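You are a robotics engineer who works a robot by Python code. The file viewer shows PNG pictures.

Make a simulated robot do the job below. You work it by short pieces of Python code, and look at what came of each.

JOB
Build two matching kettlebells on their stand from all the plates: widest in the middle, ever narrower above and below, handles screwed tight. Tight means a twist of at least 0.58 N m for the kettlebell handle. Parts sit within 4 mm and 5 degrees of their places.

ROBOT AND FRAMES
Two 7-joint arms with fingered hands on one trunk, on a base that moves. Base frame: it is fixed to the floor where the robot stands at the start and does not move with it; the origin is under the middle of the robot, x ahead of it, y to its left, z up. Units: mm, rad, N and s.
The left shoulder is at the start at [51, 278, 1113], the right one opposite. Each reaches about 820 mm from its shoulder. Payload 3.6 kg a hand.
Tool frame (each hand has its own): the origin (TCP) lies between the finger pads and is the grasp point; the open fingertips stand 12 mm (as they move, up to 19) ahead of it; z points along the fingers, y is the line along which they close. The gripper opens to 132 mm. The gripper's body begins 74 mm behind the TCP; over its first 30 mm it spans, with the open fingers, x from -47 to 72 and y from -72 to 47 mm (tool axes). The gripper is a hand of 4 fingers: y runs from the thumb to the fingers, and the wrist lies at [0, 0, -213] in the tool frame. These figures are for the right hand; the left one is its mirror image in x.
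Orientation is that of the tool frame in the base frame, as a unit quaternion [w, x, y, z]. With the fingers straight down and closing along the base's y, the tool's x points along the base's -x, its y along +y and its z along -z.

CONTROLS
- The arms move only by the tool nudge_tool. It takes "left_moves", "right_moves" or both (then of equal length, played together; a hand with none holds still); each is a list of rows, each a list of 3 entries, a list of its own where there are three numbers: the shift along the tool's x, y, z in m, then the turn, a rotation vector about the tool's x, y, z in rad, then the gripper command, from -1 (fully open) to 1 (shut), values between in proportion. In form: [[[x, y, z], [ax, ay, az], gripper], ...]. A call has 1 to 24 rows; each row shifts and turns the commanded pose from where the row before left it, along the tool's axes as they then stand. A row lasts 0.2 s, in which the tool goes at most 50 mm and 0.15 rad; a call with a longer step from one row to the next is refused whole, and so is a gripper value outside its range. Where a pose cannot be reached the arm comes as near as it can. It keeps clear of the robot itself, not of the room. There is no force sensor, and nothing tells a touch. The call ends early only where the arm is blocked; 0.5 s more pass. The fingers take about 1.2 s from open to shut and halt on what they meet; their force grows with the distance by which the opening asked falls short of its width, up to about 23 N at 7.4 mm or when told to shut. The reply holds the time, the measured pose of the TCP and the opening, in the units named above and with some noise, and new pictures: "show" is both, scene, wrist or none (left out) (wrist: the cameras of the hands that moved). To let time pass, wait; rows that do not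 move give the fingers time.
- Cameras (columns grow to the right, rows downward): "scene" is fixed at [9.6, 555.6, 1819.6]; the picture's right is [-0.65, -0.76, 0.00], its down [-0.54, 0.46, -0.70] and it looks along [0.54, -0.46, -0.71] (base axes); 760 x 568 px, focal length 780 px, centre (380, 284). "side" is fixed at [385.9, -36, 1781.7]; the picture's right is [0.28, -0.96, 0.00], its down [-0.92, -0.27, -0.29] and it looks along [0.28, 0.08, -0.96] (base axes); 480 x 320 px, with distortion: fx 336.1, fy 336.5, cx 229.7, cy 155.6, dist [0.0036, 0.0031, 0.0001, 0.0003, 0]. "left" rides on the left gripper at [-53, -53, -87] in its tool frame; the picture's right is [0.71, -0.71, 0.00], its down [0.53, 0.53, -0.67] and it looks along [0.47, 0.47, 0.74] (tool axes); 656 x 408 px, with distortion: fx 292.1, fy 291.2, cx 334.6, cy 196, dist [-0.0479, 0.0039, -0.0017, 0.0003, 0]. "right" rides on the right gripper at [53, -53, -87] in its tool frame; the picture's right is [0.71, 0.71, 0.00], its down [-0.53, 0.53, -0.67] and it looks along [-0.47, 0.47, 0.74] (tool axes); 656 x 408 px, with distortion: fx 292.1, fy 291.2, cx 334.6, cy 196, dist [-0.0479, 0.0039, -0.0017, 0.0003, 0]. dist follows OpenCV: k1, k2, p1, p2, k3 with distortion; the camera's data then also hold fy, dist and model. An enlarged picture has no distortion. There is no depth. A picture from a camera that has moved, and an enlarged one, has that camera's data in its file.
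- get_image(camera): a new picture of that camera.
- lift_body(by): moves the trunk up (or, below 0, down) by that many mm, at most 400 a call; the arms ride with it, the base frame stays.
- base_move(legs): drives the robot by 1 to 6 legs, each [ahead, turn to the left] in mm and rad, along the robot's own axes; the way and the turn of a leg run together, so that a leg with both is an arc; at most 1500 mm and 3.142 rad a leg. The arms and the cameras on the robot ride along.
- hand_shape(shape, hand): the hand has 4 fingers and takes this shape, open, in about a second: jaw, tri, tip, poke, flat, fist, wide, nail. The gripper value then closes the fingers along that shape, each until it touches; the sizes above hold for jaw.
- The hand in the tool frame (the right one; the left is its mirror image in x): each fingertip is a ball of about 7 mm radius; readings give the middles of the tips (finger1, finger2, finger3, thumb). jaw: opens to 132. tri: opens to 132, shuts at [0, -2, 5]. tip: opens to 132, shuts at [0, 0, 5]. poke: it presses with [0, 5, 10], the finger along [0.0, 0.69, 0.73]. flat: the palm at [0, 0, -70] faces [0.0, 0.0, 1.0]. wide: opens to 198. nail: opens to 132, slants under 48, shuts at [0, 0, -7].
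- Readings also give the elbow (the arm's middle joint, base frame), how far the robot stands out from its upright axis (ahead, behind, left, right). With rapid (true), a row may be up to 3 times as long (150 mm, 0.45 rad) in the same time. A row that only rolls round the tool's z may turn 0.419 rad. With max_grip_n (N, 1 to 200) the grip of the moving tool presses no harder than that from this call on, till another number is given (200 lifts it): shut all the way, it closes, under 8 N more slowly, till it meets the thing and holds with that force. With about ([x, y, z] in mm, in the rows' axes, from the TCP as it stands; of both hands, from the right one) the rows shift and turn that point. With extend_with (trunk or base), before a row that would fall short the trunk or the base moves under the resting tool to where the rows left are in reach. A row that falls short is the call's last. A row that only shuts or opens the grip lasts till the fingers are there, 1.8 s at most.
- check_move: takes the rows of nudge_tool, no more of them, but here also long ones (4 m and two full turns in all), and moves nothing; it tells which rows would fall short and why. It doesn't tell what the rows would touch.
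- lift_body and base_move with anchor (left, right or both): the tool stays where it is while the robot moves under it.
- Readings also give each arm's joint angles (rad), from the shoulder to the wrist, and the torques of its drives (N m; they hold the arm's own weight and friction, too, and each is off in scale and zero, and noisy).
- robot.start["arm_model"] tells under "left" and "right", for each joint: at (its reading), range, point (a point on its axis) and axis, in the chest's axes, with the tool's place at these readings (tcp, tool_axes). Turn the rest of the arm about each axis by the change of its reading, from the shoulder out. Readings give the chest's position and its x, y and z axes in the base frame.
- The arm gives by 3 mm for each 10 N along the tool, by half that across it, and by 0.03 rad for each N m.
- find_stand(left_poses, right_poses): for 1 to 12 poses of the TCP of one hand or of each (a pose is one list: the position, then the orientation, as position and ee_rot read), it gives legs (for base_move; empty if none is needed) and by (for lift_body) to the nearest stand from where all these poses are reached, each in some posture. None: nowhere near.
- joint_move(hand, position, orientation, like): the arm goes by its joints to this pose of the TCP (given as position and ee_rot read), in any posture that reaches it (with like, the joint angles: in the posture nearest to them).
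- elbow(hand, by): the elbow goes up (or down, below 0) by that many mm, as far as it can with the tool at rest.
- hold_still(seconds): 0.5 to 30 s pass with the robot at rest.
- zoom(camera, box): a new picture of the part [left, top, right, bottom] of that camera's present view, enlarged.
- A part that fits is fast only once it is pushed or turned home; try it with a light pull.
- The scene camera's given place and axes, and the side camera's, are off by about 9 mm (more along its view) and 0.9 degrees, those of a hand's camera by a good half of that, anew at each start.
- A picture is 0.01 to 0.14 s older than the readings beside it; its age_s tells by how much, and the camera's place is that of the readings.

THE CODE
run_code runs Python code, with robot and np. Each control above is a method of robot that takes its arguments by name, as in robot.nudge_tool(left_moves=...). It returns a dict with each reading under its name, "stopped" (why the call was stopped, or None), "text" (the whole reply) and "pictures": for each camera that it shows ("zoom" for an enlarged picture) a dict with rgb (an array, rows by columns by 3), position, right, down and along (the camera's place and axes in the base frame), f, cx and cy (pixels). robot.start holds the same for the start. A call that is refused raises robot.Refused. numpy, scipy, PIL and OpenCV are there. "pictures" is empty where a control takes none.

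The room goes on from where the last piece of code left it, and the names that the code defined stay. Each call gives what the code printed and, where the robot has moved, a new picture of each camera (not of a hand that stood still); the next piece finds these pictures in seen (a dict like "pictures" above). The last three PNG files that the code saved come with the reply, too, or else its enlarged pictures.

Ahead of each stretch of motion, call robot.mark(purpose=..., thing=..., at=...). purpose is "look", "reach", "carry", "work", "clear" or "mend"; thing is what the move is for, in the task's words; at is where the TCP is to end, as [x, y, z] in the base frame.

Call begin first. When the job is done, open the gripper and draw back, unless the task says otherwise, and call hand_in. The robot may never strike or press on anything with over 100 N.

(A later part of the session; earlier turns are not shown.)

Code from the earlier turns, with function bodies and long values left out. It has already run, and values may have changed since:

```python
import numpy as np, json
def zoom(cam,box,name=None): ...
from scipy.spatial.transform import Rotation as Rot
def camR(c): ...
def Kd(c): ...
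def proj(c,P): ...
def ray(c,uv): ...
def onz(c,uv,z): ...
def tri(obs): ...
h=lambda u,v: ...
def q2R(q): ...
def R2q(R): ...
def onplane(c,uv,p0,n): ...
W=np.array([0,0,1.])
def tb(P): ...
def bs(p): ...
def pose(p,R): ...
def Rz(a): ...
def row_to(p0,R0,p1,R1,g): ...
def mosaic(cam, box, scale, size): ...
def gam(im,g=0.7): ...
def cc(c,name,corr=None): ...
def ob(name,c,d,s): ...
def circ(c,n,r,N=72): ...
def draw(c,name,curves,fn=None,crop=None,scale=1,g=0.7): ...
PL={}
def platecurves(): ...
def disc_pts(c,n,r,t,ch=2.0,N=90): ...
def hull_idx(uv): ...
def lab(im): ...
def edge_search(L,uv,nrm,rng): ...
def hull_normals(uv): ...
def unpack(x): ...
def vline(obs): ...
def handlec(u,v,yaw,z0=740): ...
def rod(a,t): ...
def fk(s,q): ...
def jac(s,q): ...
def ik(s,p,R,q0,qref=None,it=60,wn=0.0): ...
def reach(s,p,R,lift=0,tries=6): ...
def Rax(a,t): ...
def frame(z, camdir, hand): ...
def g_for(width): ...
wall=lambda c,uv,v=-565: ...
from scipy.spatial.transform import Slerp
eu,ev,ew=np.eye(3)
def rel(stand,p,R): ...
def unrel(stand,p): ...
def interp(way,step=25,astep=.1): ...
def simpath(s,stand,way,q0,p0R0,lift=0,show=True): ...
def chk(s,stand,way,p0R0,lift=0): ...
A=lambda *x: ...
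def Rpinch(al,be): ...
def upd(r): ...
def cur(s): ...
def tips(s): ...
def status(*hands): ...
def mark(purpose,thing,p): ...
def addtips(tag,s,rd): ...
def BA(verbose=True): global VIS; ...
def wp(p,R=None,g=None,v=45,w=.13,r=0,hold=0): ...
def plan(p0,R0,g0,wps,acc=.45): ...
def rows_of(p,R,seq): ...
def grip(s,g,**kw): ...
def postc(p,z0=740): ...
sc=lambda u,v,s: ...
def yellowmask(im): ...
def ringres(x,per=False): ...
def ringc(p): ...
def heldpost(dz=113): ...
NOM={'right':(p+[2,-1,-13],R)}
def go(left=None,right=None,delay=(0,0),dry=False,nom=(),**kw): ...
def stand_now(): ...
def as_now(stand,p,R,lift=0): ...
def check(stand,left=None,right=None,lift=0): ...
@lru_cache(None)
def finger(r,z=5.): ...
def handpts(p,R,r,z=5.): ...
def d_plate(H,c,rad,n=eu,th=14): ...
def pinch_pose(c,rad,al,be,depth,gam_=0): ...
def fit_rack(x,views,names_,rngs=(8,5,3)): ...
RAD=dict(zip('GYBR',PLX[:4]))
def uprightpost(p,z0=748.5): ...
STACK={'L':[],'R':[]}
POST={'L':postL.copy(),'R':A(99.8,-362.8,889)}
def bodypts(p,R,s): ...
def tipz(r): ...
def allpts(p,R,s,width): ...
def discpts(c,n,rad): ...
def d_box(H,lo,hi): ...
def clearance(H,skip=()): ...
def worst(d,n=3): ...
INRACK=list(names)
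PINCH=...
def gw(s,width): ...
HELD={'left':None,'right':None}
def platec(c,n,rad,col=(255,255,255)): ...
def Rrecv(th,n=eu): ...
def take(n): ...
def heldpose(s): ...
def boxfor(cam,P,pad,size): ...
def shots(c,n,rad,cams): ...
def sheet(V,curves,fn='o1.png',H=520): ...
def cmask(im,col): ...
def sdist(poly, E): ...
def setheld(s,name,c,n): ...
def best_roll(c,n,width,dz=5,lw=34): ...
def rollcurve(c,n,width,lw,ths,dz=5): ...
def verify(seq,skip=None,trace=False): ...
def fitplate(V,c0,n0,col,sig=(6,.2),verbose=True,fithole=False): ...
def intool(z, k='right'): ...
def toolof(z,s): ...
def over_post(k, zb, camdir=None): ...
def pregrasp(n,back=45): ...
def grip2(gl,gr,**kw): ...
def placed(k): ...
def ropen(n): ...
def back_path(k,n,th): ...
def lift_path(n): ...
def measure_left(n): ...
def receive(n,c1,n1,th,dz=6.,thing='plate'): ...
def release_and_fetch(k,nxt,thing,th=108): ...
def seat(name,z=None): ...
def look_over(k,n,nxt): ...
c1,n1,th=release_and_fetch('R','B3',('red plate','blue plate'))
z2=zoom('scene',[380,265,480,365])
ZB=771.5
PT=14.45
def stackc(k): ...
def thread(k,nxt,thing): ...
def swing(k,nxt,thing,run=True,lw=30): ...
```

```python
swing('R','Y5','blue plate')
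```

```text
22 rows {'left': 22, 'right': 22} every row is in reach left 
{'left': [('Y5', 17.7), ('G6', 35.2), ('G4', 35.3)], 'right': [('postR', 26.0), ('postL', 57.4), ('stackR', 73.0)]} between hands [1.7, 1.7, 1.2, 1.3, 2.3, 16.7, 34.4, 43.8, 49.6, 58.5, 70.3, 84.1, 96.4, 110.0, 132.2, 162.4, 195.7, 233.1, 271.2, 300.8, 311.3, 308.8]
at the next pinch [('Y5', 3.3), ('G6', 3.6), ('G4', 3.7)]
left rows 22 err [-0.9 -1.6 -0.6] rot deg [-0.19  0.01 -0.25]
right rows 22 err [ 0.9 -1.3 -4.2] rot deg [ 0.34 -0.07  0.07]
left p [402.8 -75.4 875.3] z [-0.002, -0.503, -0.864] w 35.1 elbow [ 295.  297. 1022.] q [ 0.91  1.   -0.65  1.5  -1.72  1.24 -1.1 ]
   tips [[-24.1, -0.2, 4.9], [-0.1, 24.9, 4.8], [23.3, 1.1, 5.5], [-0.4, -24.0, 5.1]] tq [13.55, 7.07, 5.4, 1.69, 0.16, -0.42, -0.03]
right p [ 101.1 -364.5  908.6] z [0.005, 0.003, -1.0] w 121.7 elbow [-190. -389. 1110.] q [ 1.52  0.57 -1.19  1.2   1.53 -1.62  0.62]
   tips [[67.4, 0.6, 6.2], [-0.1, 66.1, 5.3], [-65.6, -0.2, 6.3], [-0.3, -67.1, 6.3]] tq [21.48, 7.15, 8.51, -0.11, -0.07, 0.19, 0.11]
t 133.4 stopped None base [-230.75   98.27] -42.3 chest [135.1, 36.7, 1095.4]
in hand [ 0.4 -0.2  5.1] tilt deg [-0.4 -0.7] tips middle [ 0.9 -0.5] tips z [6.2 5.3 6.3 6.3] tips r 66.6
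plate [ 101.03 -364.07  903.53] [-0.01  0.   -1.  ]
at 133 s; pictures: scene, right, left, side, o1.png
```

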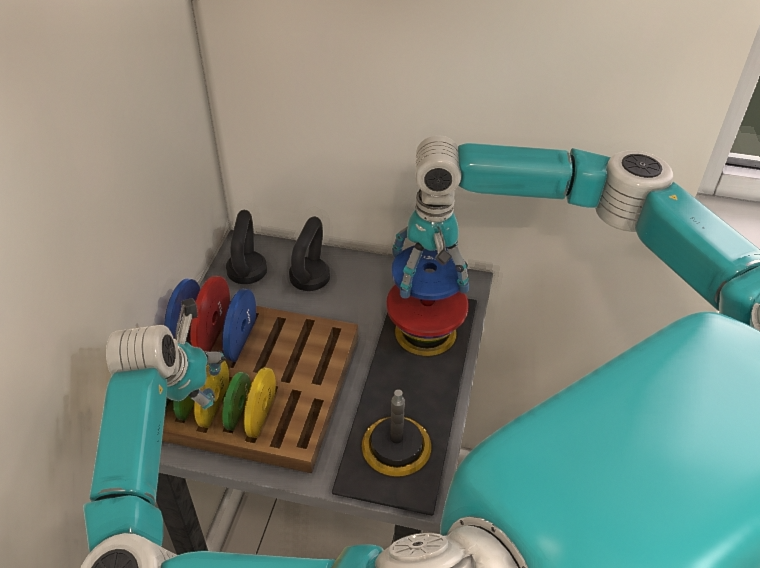

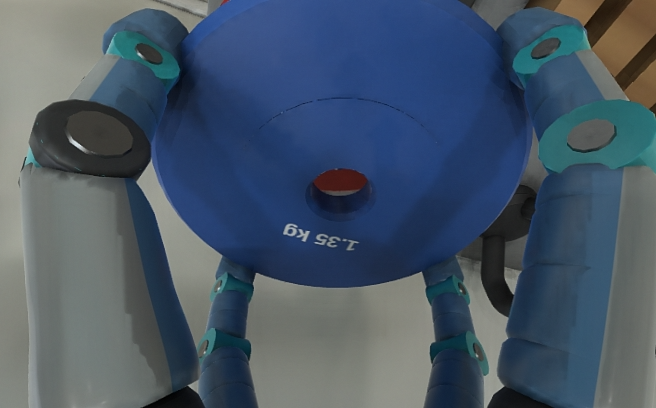

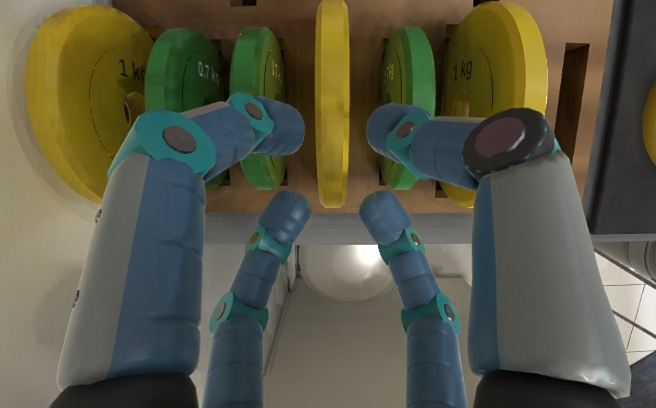

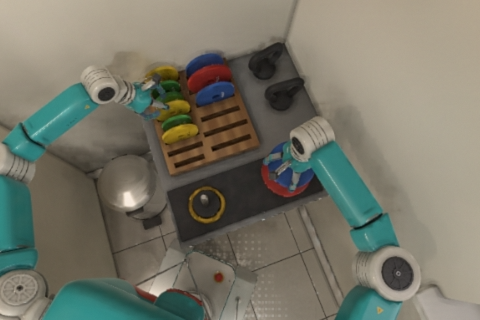

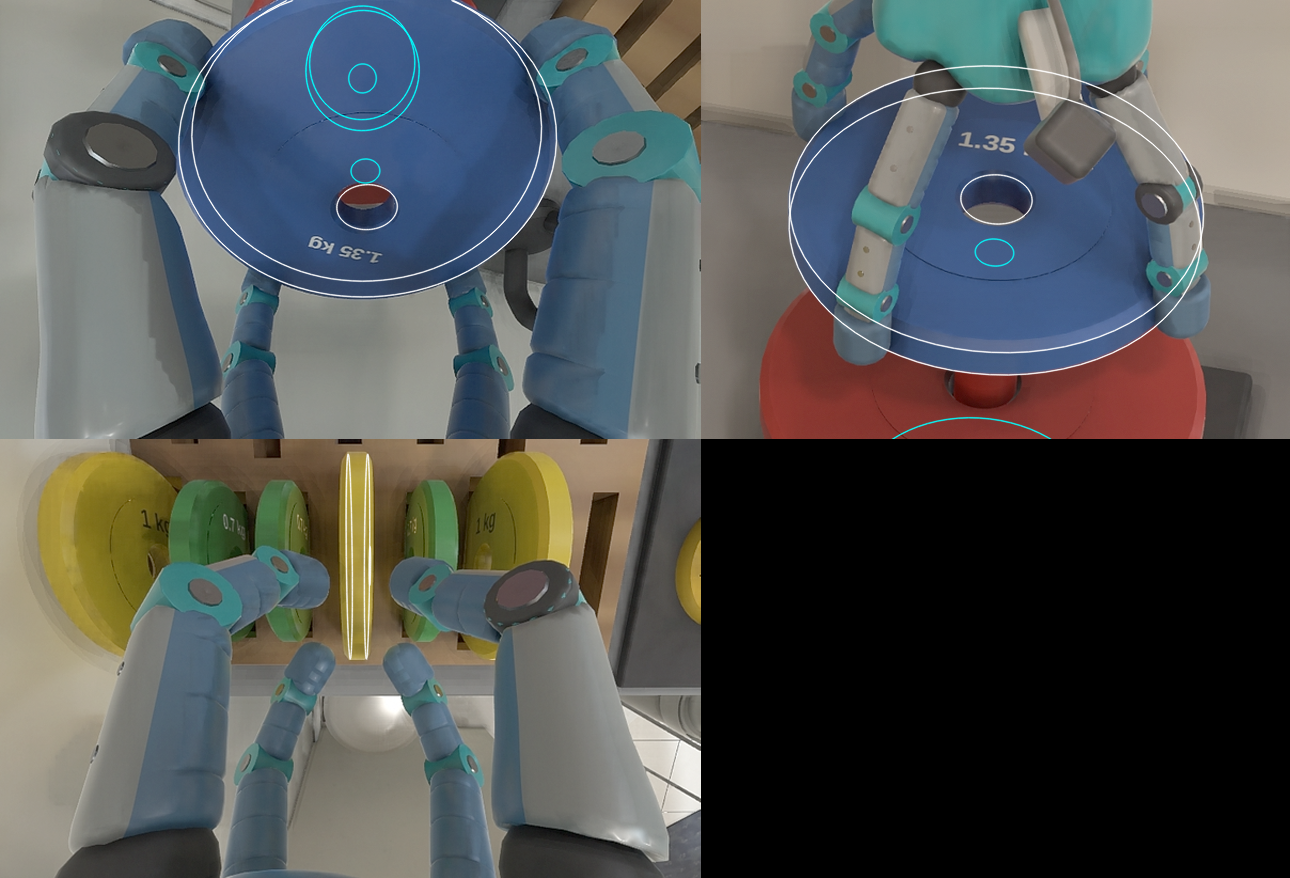

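```python
ok_=thread('R','Y5','blue plate')
```

```text
shift [-0.27  1.18  0.  ] TCP to 841.3 left to slide -0.2672445116241988
6 rows {'left': 4, 'right': 6} every row is in reach left 
{'left': [('Y5', 3.3), ('G6', 3.6), ('G4', 3.7)], 'right': [('table', 79.5), ('rack', 83.0), ('rightwall', 130.0)]} between hands (294.2, 3)
left rows 6 err [0.3 0.7 0.9] rot deg [-0.19 -0.09  0.01]
right rows 6 err [-1.3 -0.3  1.5] rot deg [-0.06 -0.06  0.15]
left p [404.  -95.5 837.8] z [0.001, -0.503, -0.864] w 35.1 elbow [ 287.  277. 1001.] q [ 0.91  0.92 -0.7   1.42 -1.77  1.18 -1.13]
   tips [[-24.1, -0.2, 4.9], [-0.1, 24.9, 4.8], [23.3, 1.1, 5.5], [-0.4, -24.0, 5.1]] tq [14.27, 6.74, 5.26, 1.52, 0.18, -0.37, -0.1]
right p [  99.5 -363.7  842.3] z [0.015, -0.0, -1.0] w 121.7 elbow [-191. -386. 1071.] q [ 1.41  0.54 -1.22  1.2   1.45 -1.52  0.62]
   tips [[67.4, 0.6, 6.2], [-0.1, 66.1, 5.3], [-65.6, -0.2, 6.3], [-0.3, -67.1, 6.3]] tq [20.04, 6.05, 7.28, 0.4, -0.03, 0.16, 0.0]
t 135.1 stopped None base [-230.75   98.27] -42.3 chest [134.8, 36.7, 1095.5]
threaded True
at 135 s; pictures: scene, right, left, side, o2.png
```

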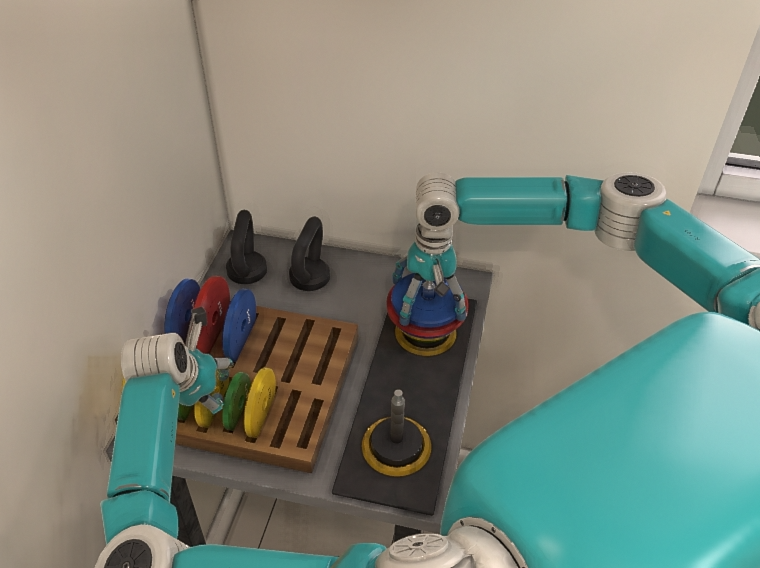

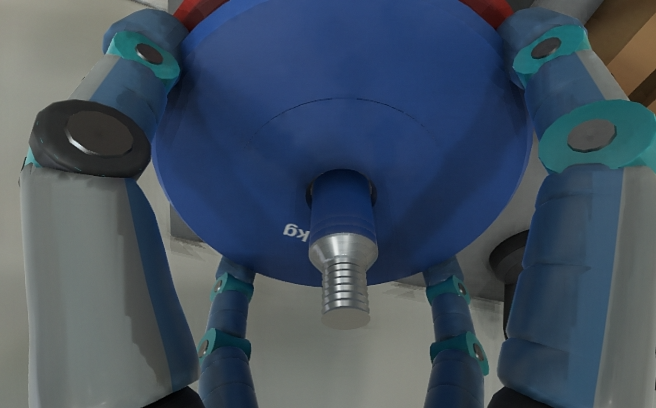

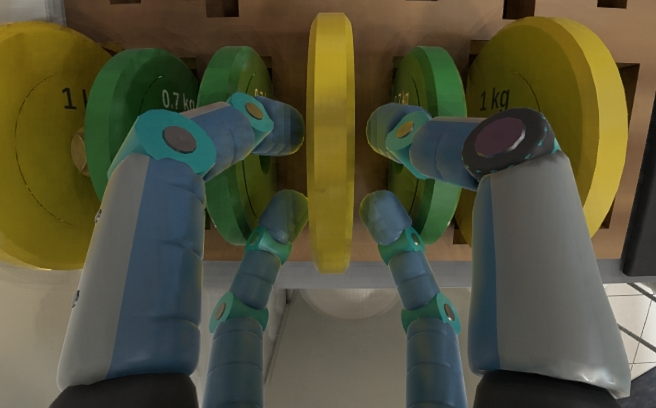

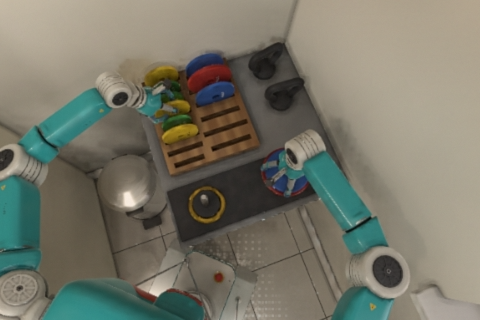

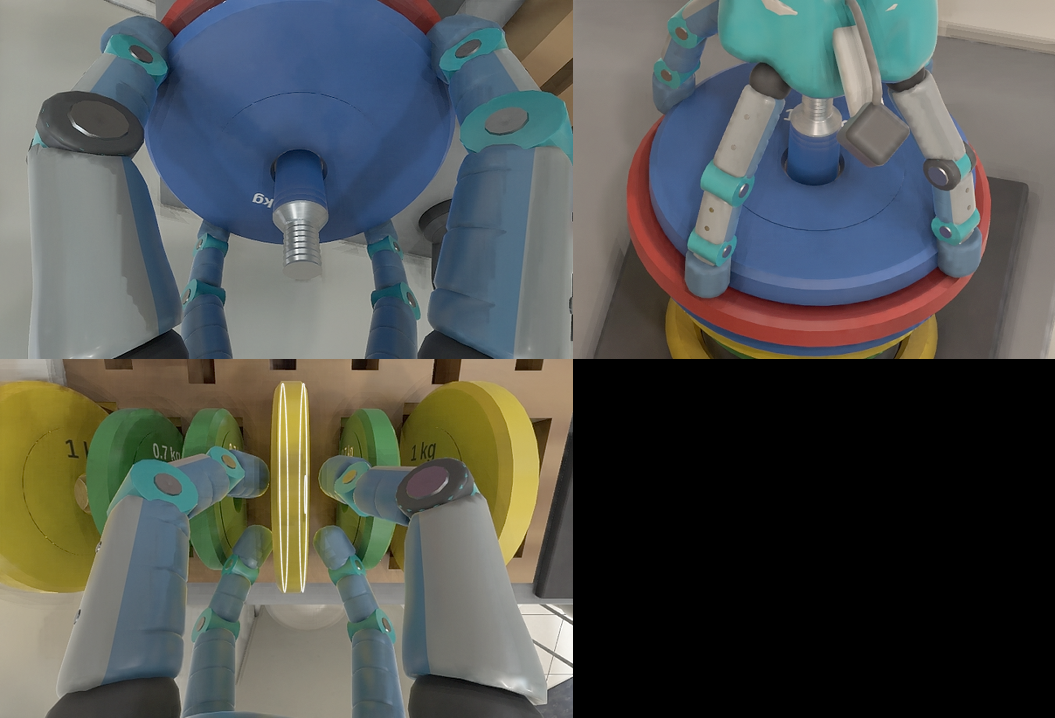

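```python
c1,n1,th=release_and_fetch('R','Y5',('blue plate','yellow plate'))
```

```text
left tips [[-15.6, -0.6, 3.3], [-0.2, 17.7, 4.8], [14.6, 0.2, 4.5], [0.7, -14.1, 3.8]]
16 rows {'left': 13, 'right': 16} every row is in reach left 
{'left': [('G6', 9.7), ('G4', 10.6), ('B4', 22.6)], 'right': [('postR', 25.2), ('postL', 47.2), ('table', 90.4)]} between hands (29.8, 15)
left rows 16 err [-0.6 -0.3 -0.5] rot deg [0.03 0.   0.01]
right rows 16 err [ 0.8 -1.6  0.3] rot deg [ 0.13 -0.06  0.11]
left p [ 269.8 -154.8 1018.2] z [-0.002, -0.5, -0.866] w 20.1 elbow [ 297.  216. 1088.] q [ 1.27  0.88 -0.71  1.74 -1.73  1.49 -0.58]
   tips [[-13.5, -0.4, 3.7], [0.4, 15.7, 4.8], [14.6, 0.2, 4.5], [0.3, -11.4, 2.9]] tq [20.3, 5.67, 9.17, 0.79, -0.21, -1.56, -0.09]
right p [ 202.8 -166.6  975.3] z [1.0, 0.002, 0.001] w 125.3 elbow [-238. -330.  906.] q [ 0.87  0.33 -1.01  1.9  -0.32 -0.77  1.59]
   tips [[70.1, 0.8, 4.5], [0.2, 70.4, 5.0], [-70.0, -0.3, 5.1], [0.7, -70.2, 4.9]] tq [10.78, 1.16, 3.62, 2.72, -0.62, 0.61, 0.06]
t 140.2 stopped None base [-230.75   98.27] -42.3 chest [133.4, 38.4, 1097.0]
fit [ 269.  -163.8  980.9] [0.998, -0.049, -0.031] shift [-0.4  1.4  5.5] [] {'left': (213, 538, 0), 'right': (406, 518, 99), 'scene': (147, 297, 0), 'side': (87, 313, 0)}
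left tips along normal [  8.92  10.   -10.96  -8.68] from rim [16.49 23.21 23.96 17.32]
roll 110 0.6
at 140 s; pictures: scene, right, left, side, o1.png
```

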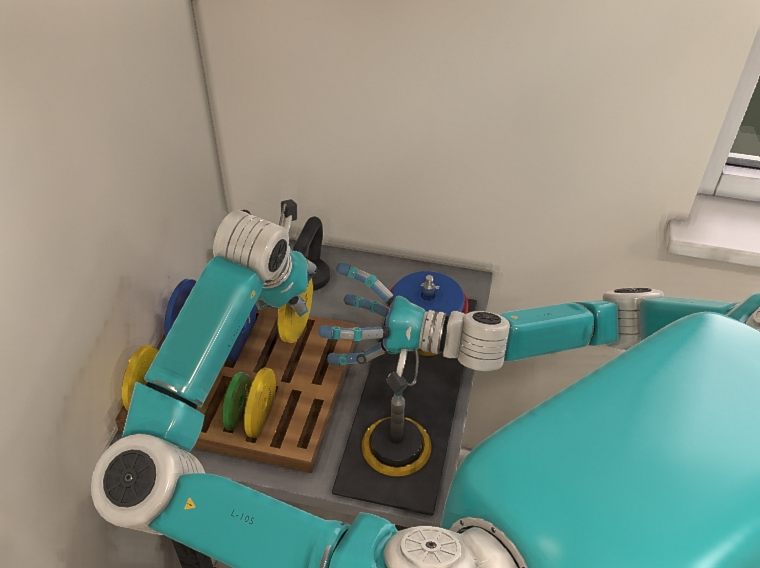

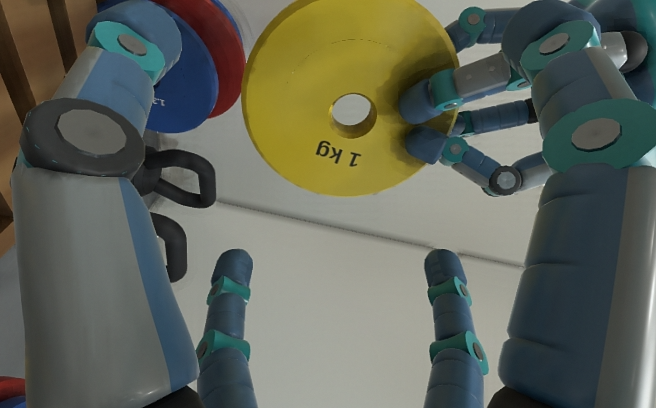

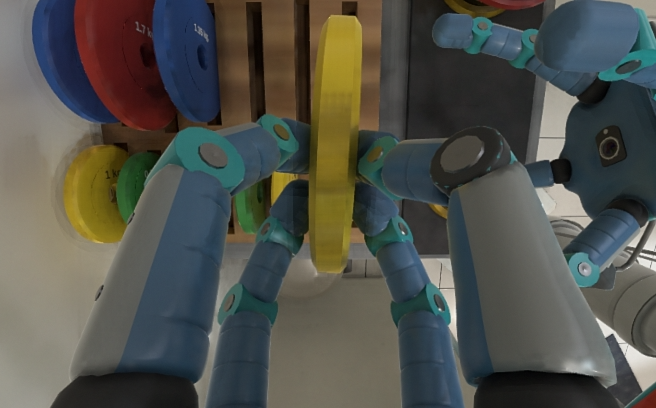

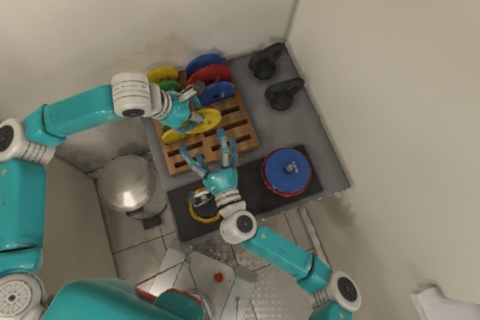

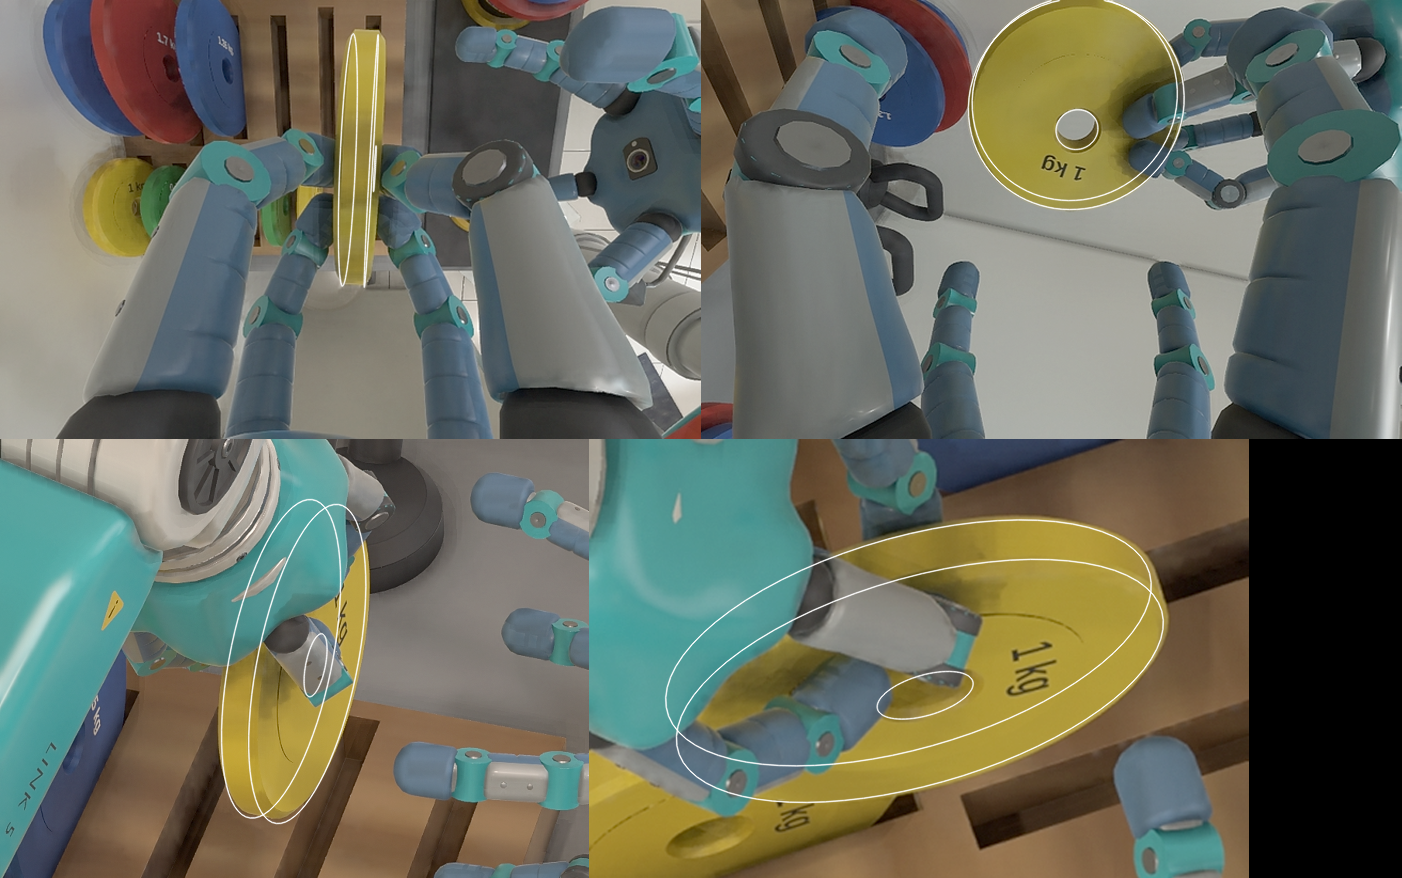

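```python
ths=list(range(92,126,2));print(dict(zip(ths,rollcurve(c1,n1,2*RAD['Y']-6,30,ths))))
Rr=Rrecv(th,n1);pr=c1-n1*5.5
wr=[wp(pr-n1*38,Rr,r=10,v=30),wp(pr,v=16,hold=1)]
seq=go(right=wr,dry=True);ok=verify(seq,trace=True)
```

```text
{92: -15.8, 94: -14.2, 96: -12.1, 98: -10.0, 100: -7.9, 102: -5.7, 104: -3.6, 106: -1.5, 108: 0.5, 110: 0.6, 112: -1.3, 114: -3.3, 116: -5.1, 118: -6.9, 120: -8.8, 122: -10.9, 124: -13.0}
6 rows {'right': 6} every row is in reach right 
{'right': [('postL', 48.6), ('Y3', 74.0), ('G4', 114.4)]} between hands [21.1, 11.2, 9.5, 8.1, 7.2, 7.2]
at 140 s; pictures: scene, side
```

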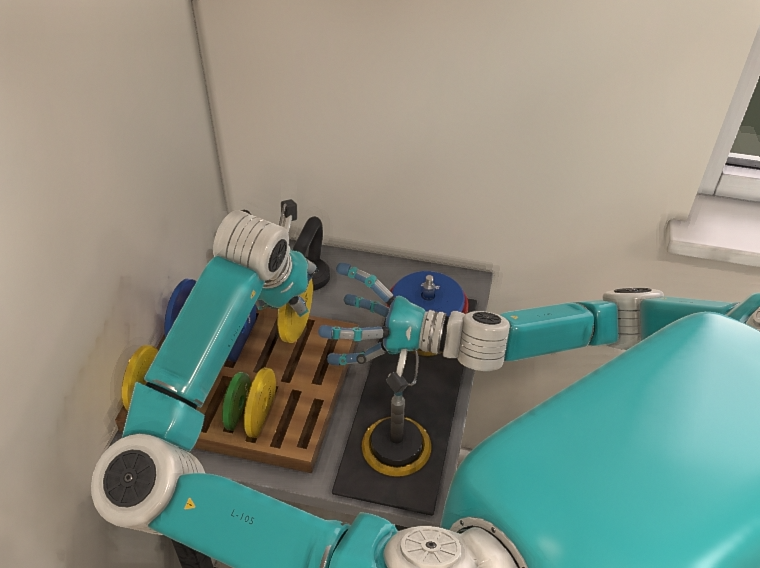

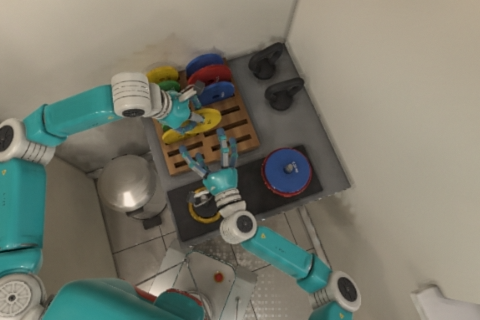

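```python
r_=receive('Y5',c1,n1,109,dz=5.5,thing='yellow plate')
```

```text
6 rows {'right': 6} every row is in reach right 
{'right': [('postL', 48.7), ('Y3', 74.2), ('G4', 114.5)]} between hands (6.1, 4)
right rows 6 err [ 0.   0.3 -1.3] rot deg [-0.02  0.08 -0.05]
before closing: plate in hand [-0.7  1.4  5.6] [ 0.2 -0.4]
left p [ 269.9 -154.8 1018. ] z [-0.002, -0.498, -0.867] w 20.1 elbow [ 297.  216. 1088.] q [ 1.27  0.88 -0.71  1.74 -1.73  1.49 -0.58]
   tips [[-13.5, -0.4, 3.7], [0.4, 15.7, 4.8], [14.6, 0.2, 4.5], [0.3, -11.4, 2.9]] tq [20.67, 4.96, 9.2, 0.59, -0.22, -1.55, -0.05]
right p [ 263.2 -163.2  979.7] z [0.998, -0.05, -0.034] w 104.0 elbow [-188. -311.  932.] q [ 1.    0.19 -1.    1.65 -0.28 -0.77  1.59]
   tips [[58.7, 0.8, 5.2], [0.1, 58.5, 6.0], [-57.7, 0.7, 5.5], [-0.1, -58.0, 6.4]] tq [12.2, 1.42, 3.89, 2.51, -0.55, 0.48, 0.16]
t 143.2 stopped None base [-230.75   98.27] -42.3 chest [133.4, 38.3, 1096.9]
in hand [-0.6  1.1  5.4] tilt deg [ 0.3 -0.3] tips middle [0.5 0.2] tips z [5.2 6.  5.5 6.4] tips r 58.2
at 143 s; pictures: scene, right, side, o1.png
```

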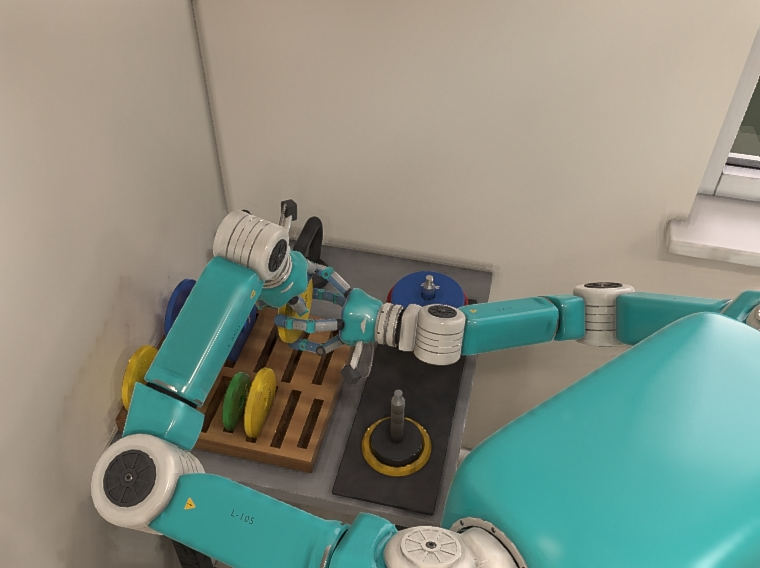

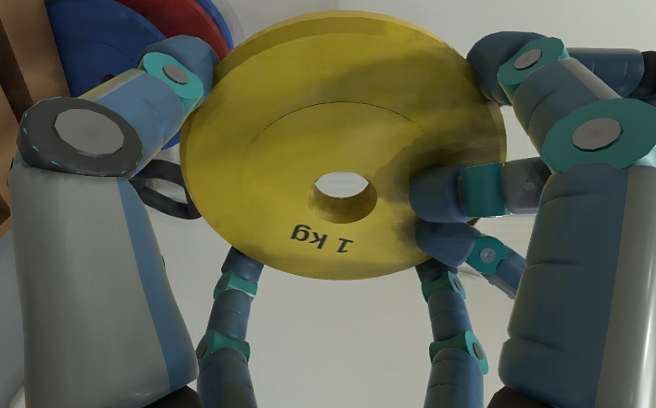

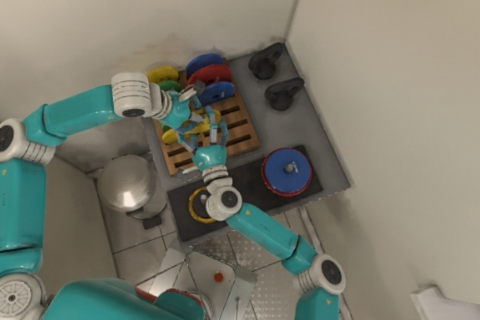

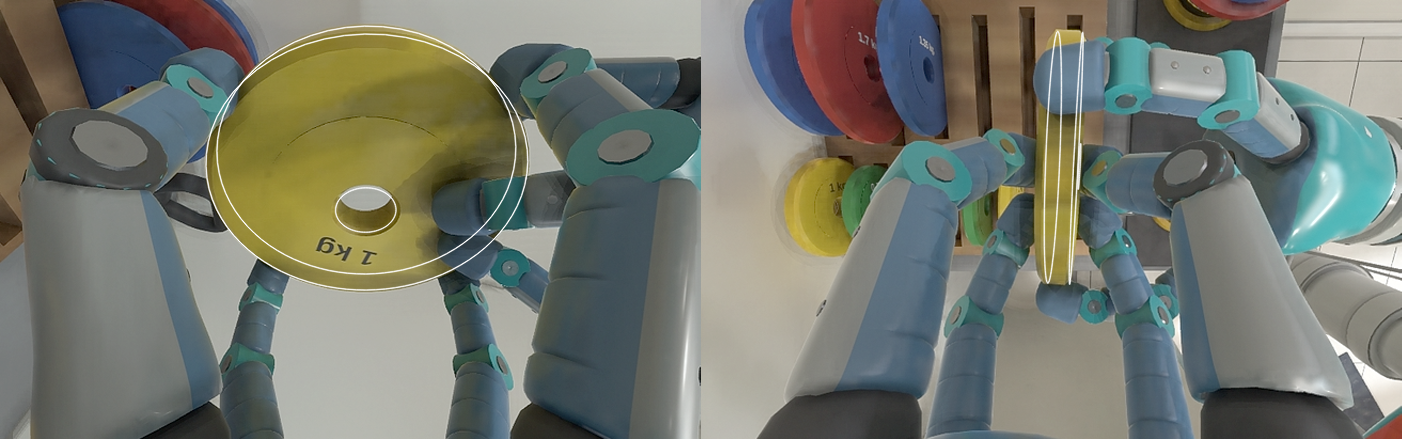

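```python
swing('R','G6','yellow plate')
```

```text
22 rows {'left': 22, 'right': 22} every row is in reach left 
{'left': [('G6', 19.9), ('G7', 27.9), ('G4', 50.5)], 'right': [('postR', 20.6), ('stackR', 57.5), ('postL', 62.5)]} between hands [1.2, 1.2, 1.6, 2.0, 8.2, 25.3, 43.2, 49.5, 53.8, 62.6, 74.3, 85.8, 96.6, 116.4, 144.1, 178.5, 216.8, 255.7, 293.4, 322.9, 336.2, 336.5]
at the next pinch [('G7', 2.7), ('G6', 3.1), ('rack', 24.9)]
left rows 22 err [-0.8 -1.4 -0.5] rot deg [-0.15  0.2  -0.14]
right rows 22 err [ 1.6  0.2 -2. ] rot deg [-0.06 -0.07 -0.01]
left p [440.7 -73.3 858.6] z [0.152, -0.496, -0.855] w 33.9 elbow [ 291.  300. 1020.] q [ 0.91  1.   -0.7   1.47 -1.87  1.14 -1.07]
   tips [[-23.9, 0.2, 4.9], [-0.7, 23.8, 4.9], [23.2, 0.2, 6.0], [-0.4, -24.0, 5.4]] tq [13.76, 7.3, 5.47, 1.73, 0.02, -0.46, -0.03]
right p [ 101.1 -361.4  909.4] z [0.004, -0.007, -1.0] w 103.3 elbow [-191. -391. 1100.] q [ 1.49  0.56 -1.13  1.22  1.47 -1.66  0.64]
   tips [[58.4, 0.3, 5.5], [0.1, 58.5, 6.0], [-57.7, 0.7, 5.5], [-0.1, -58.0, 6.4]] tq [20.11, 6.7, 7.15, 0.23, -0.14, 0.19, 0.12]
t 148.7 stopped None base [-230.75   98.27] -42.3 chest [134.7, 38.0, 1097.3]
in hand [-0.7  0.9  6.1] tilt deg [ 0.2 -0.1] tips middle [0.3 0.2] tips z [5.5 6.  5.5 6.4] tips r 58.2
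plate [ 101.67 -362.46  903.28] [ 0. -0. -1.]
at 149 s; pictures: scene, right, left, side, o1.png
```

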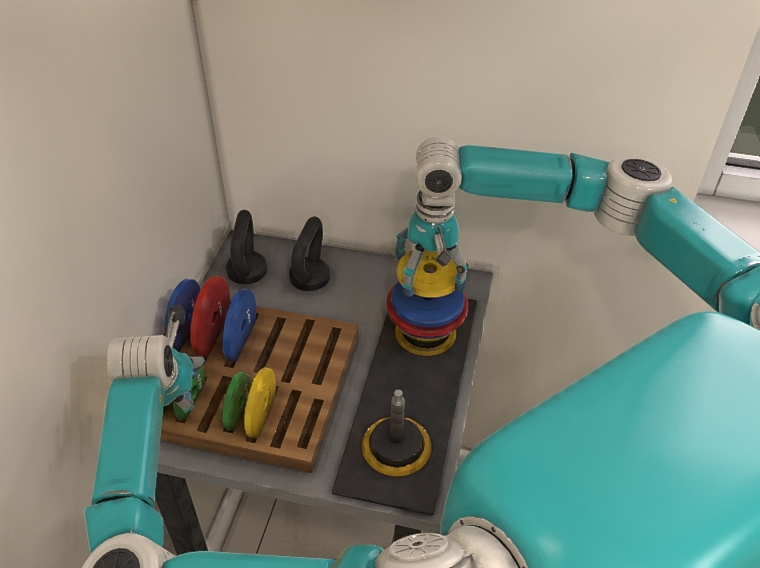

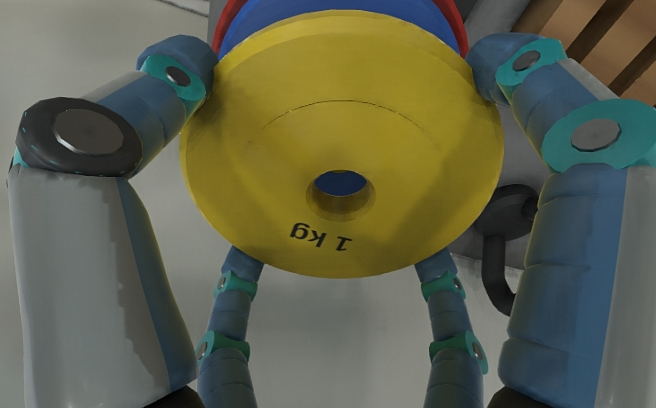

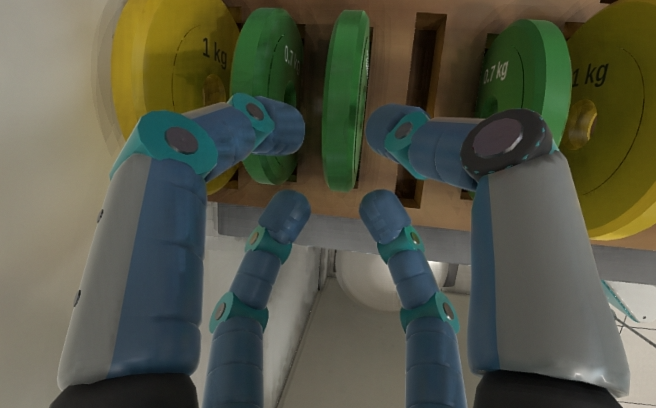

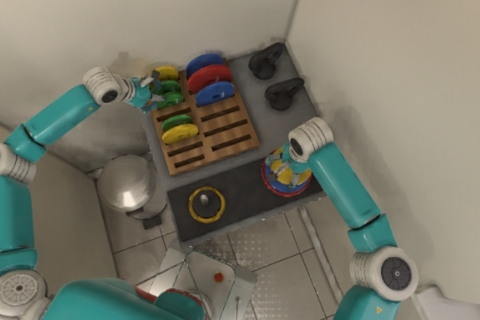

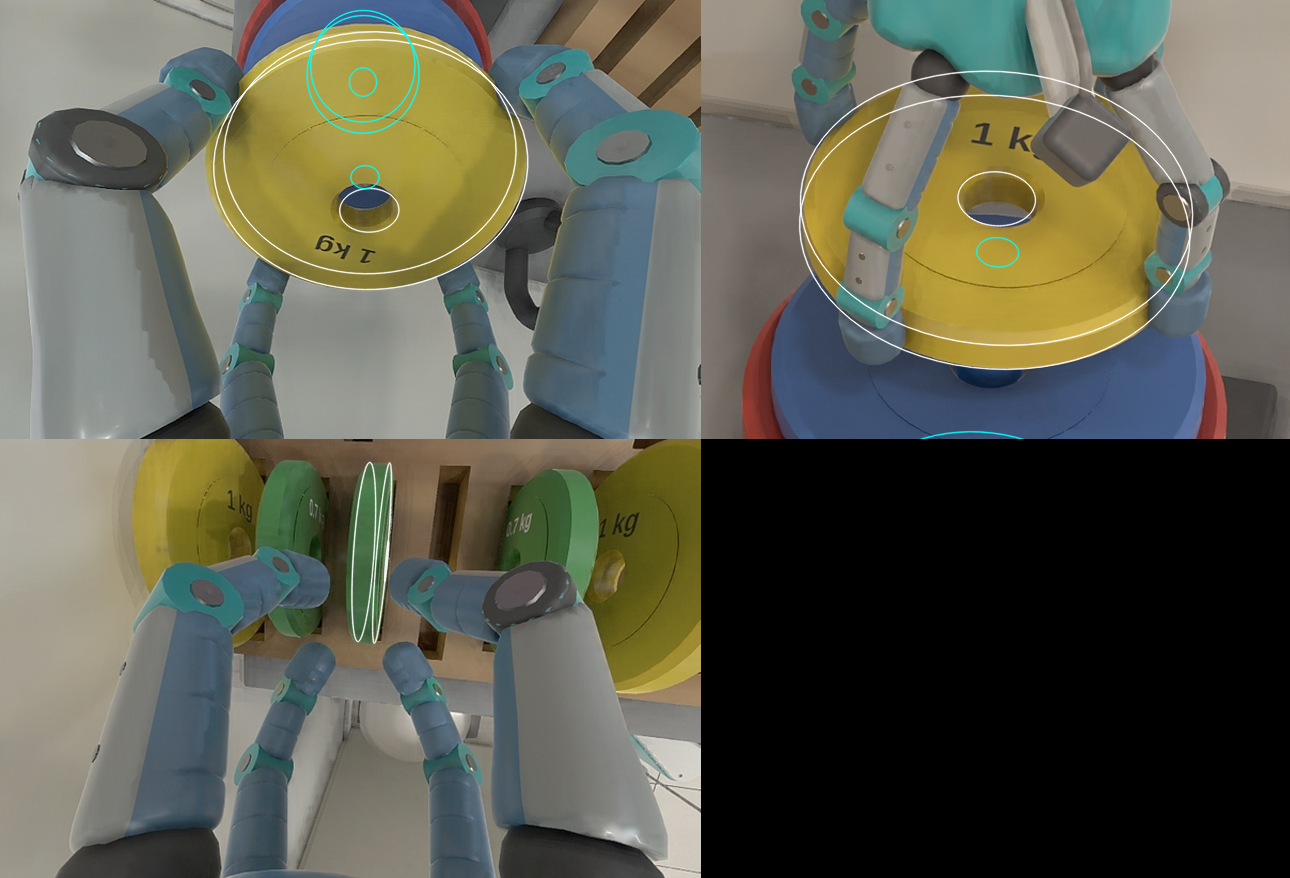

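```python
res=[]
for i in range(5):
    z=zoom('left',[0,0,656,408]);c,nn=fitplate({'left':z},PL['G6'],eu,'G',verbose=False);res.append(np.r_[c-PL['G6'],nn]);print(res[-1].round(2),toolof(z,'left')[0].round(1))
print(np.mean(res,0).round(2))
```

```text
[ 1.25  0.45 -1.12  1.   -0.01 -0.  ] [442.3 -72.  858.6]
[ 1.27  0.46 -1.1   1.   -0.01 -0.  ] [442.3 -72.  858.6]
[ 1.28  0.47 -1.08  1.   -0.01 -0.  ] [442.3 -72.  858.6]
[ 1.24  0.45 -1.1   1.   -0.   -0.  ] [442.3 -72.  858.6]
[ 1.24  0.41 -1.16  1.   -0.   -0.  ] [442.3 -72.  858.6]
[ 1.26  0.45 -1.11  1.   -0.01 -0.  ]
at 149 s; pictures: 623_zoom.png, 624_zoom.png, 625_zoom.png
```

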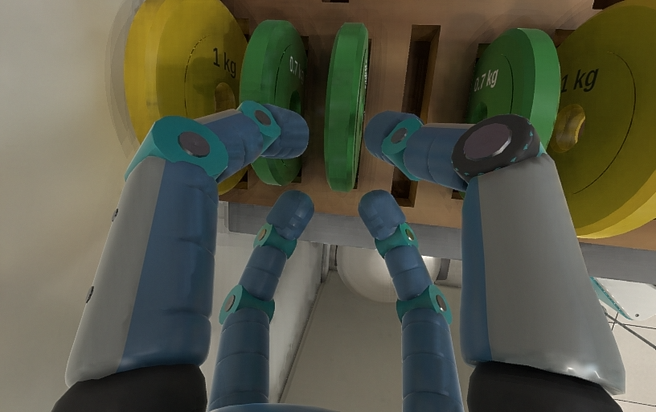

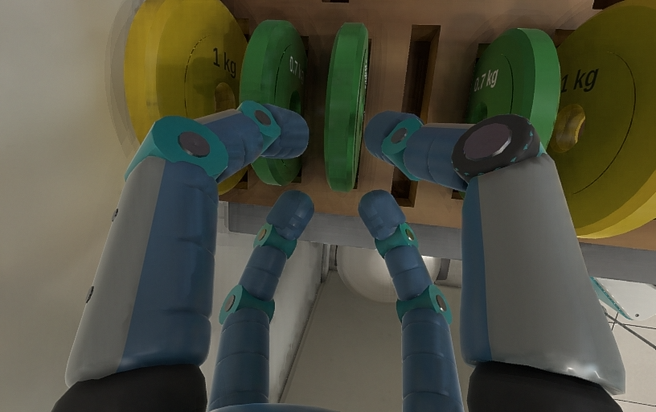

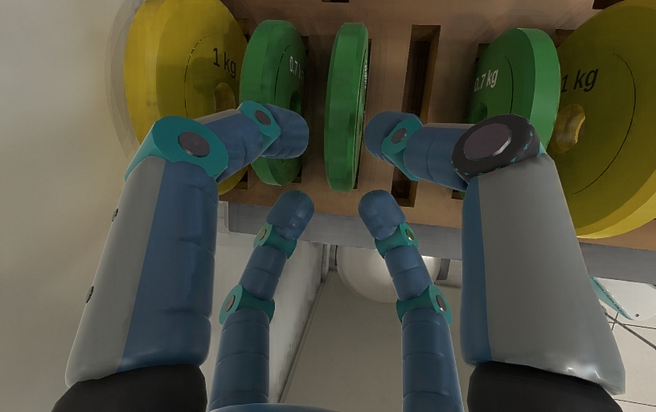

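```python
PL['G6']=PL['G6']+[.4,0,0]
ok_=thread('R','G6','yellow plate')
```

```text
shift [-0.35 -0.63  0.  ] TCP to 856.5696573356499 left to slide -0.5
6 rows {'left': 4, 'right': 6} every row is in reach left 
{'left': [('G7', 2.3), ('G6', 2.4), ('rack', 24.9)], 'right': [('table', 94.5), ('rack', 98.6), ('rightwall', 135.6)]} between hands (324.0, 5)
left rows 6 err [-0.3 -0.3  1.3] rot deg [ 0.12 -0.19  0.47]
right rows 6 err [-1.8  0.4  2.5] rot deg [ 0.14  0.02 -0.02]
left p [444.  -94.6 821.5] z [0.163, -0.491, -0.856] w 33.9 elbow [286. 273. 998.] q [ 0.91  0.91 -0.74  1.36 -1.93  1.08 -1.08]
   tips [[-23.9, 0.2, 4.9], [-0.7, 23.8, 4.9], [23.2, 0.2, 6.0], [-0.4, -24.0, 5.4]] tq [14.97, 7.1, 5.3, 1.88, 0.09, -0.37, -0.06]
right p [  99.  -361.6  858.6] z [0.001, -0.002, -1.0] w 103.4 elbow [-185. -389. 1076.] q [ 1.42  0.53 -1.18  1.2   1.44 -1.57  0.62]
   tips [[58.4, 0.3, 5.5], [0.1, 58.5, 6.0], [-57.7, 0.7, 5.5], [-0.1, -58.0, 6.4]] tq [19.24, 6.59, 6.71, 0.76, -0.06, 0.41, 0.11]
t 151.2 stopped None base [-230.75   98.27] -42.3 chest [134.7, 37.9, 1096.9]
threaded True
at 151 s; pictures: scene, right, left, side, o2.png
```

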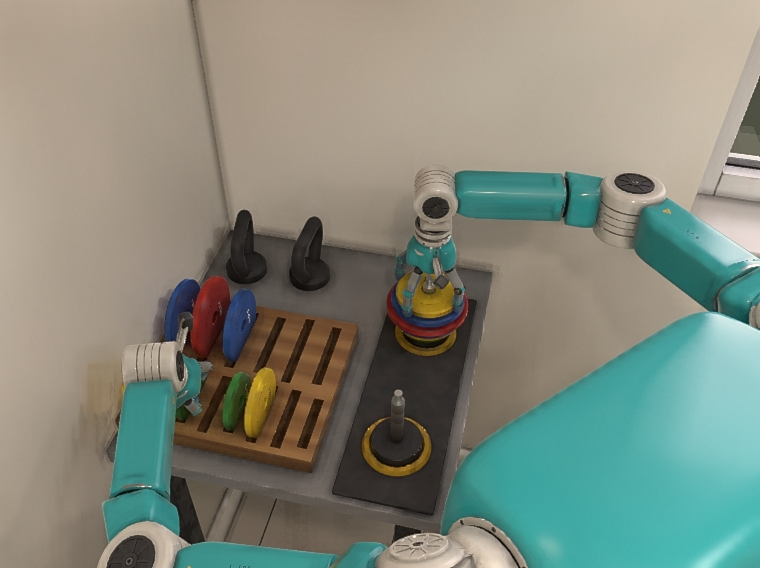

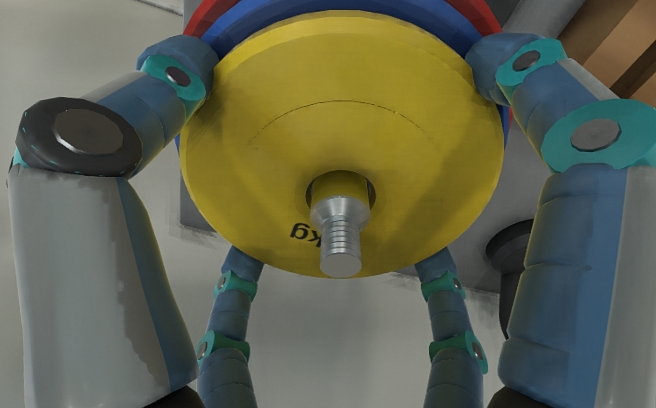

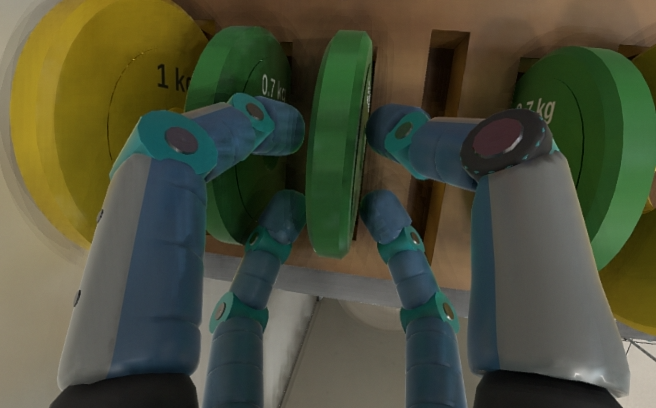

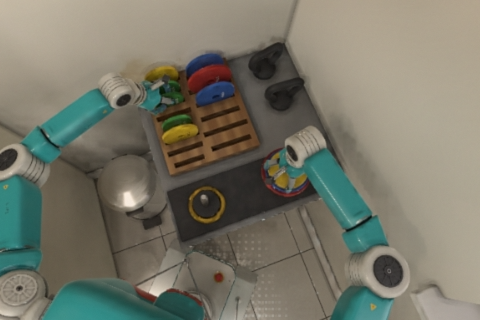

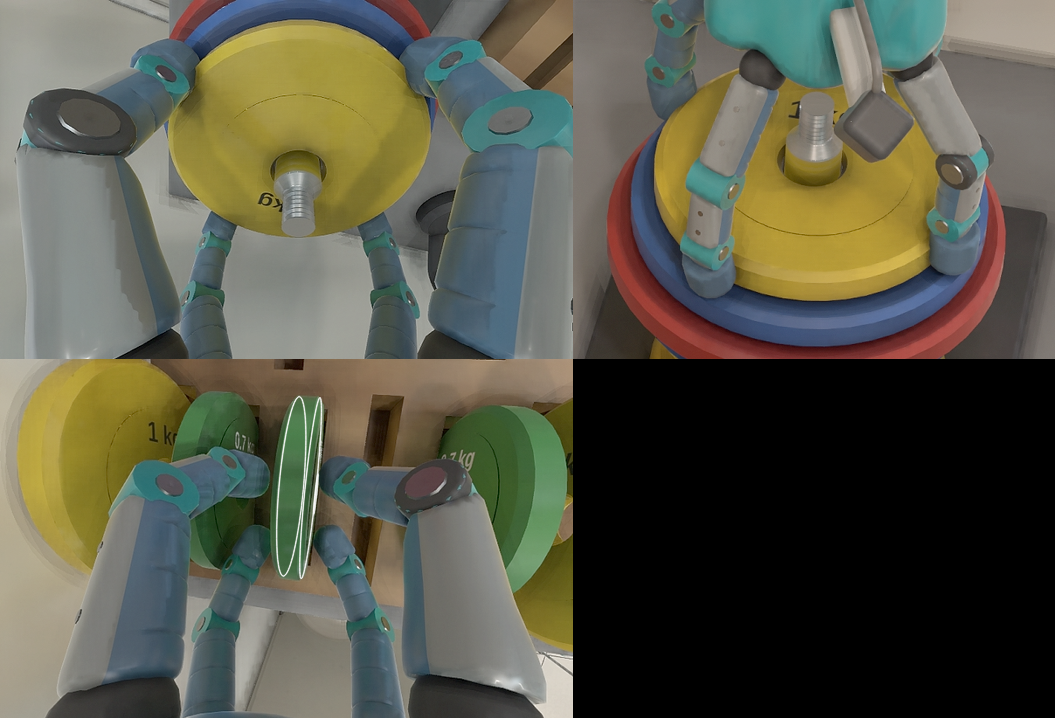

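```python
c1,n1,th=release_and_fetch('R','G6',('yellow plate','green plate'),th=116)
```

```text
left tips [[-15.7, 0.0, 3.9], [0.2, 16.8, 3.7], [16.1, 0.3, 4.7], [0.6, -13.1, 4.4]]
16 rows {'left': 14, 'right': 16} every row is in reach left 
{'left': [('G7', 9.3), ('R5', 25.1), ('G4', 37.2)], 'right': [('postR', 28.2), ('postL', 37.1), ('table', 101.9)]} between hands (23.6, 15)
left rows 16 err [ 0.4 -1.  -0.2] rot deg [ 0.1  -0.22  0.07]
right rows 16 err [-0.1 -0.6  0.5] rot deg [-0.11  0.28  0.  ]
left p [ 269.  -153.8 1010.5] z [0.161, -0.49, -0.857] w 21.0 elbow [ 298.  212. 1076.] q [ 1.26  0.86 -0.73  1.85 -1.93  1.55 -0.45]
   tips [[-15.7, 0.0, 3.9], [-0.6, 16.5, 3.8], [16.1, 0.3, 4.7], [0.5, -15.6, 3.8]] tq [17.95, 5.27, 7.98, 0.53, -0.6, -1.09, -0.09]
right p [ 201.9 -165.6  975.5] z [1.0, 0.0, -0.005] w 106.2 elbow [-236. -336.  911.] q [ 0.89  0.34 -1.04  1.91 -0.32 -0.79  1.48]
   tips [[61.2, -0.1, 4.5], [0.2, 60.3, 6.0], [-60.0, 0.4, 5.4], [-0.3, -60.6, 4.9]] tq [10.96, 1.15, 3.69, 2.7, -0.44, 0.61, 0.08]
t 156.7 stopped None base [-230.75   98.27] -42.3 chest [134.6, 37.6, 1097.2]
fit [ 272.4 -162.9  982.2] [0.997, 0.042, 0.072] shift [1.9 3.1 6.4] [] {'left': (335, 501, 0), 'right': (260, 517, 108), 'scene': (75, 111, 0), 'side': (127, 206, 0)}
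left tips along normal [ 10.44  11.34 -11.78 -11.99] from rim [15.46 19.99 22.61 17.04]
roll 114 -3.4
at 157 s; pictures: scene, right, left, side, o1.png
```

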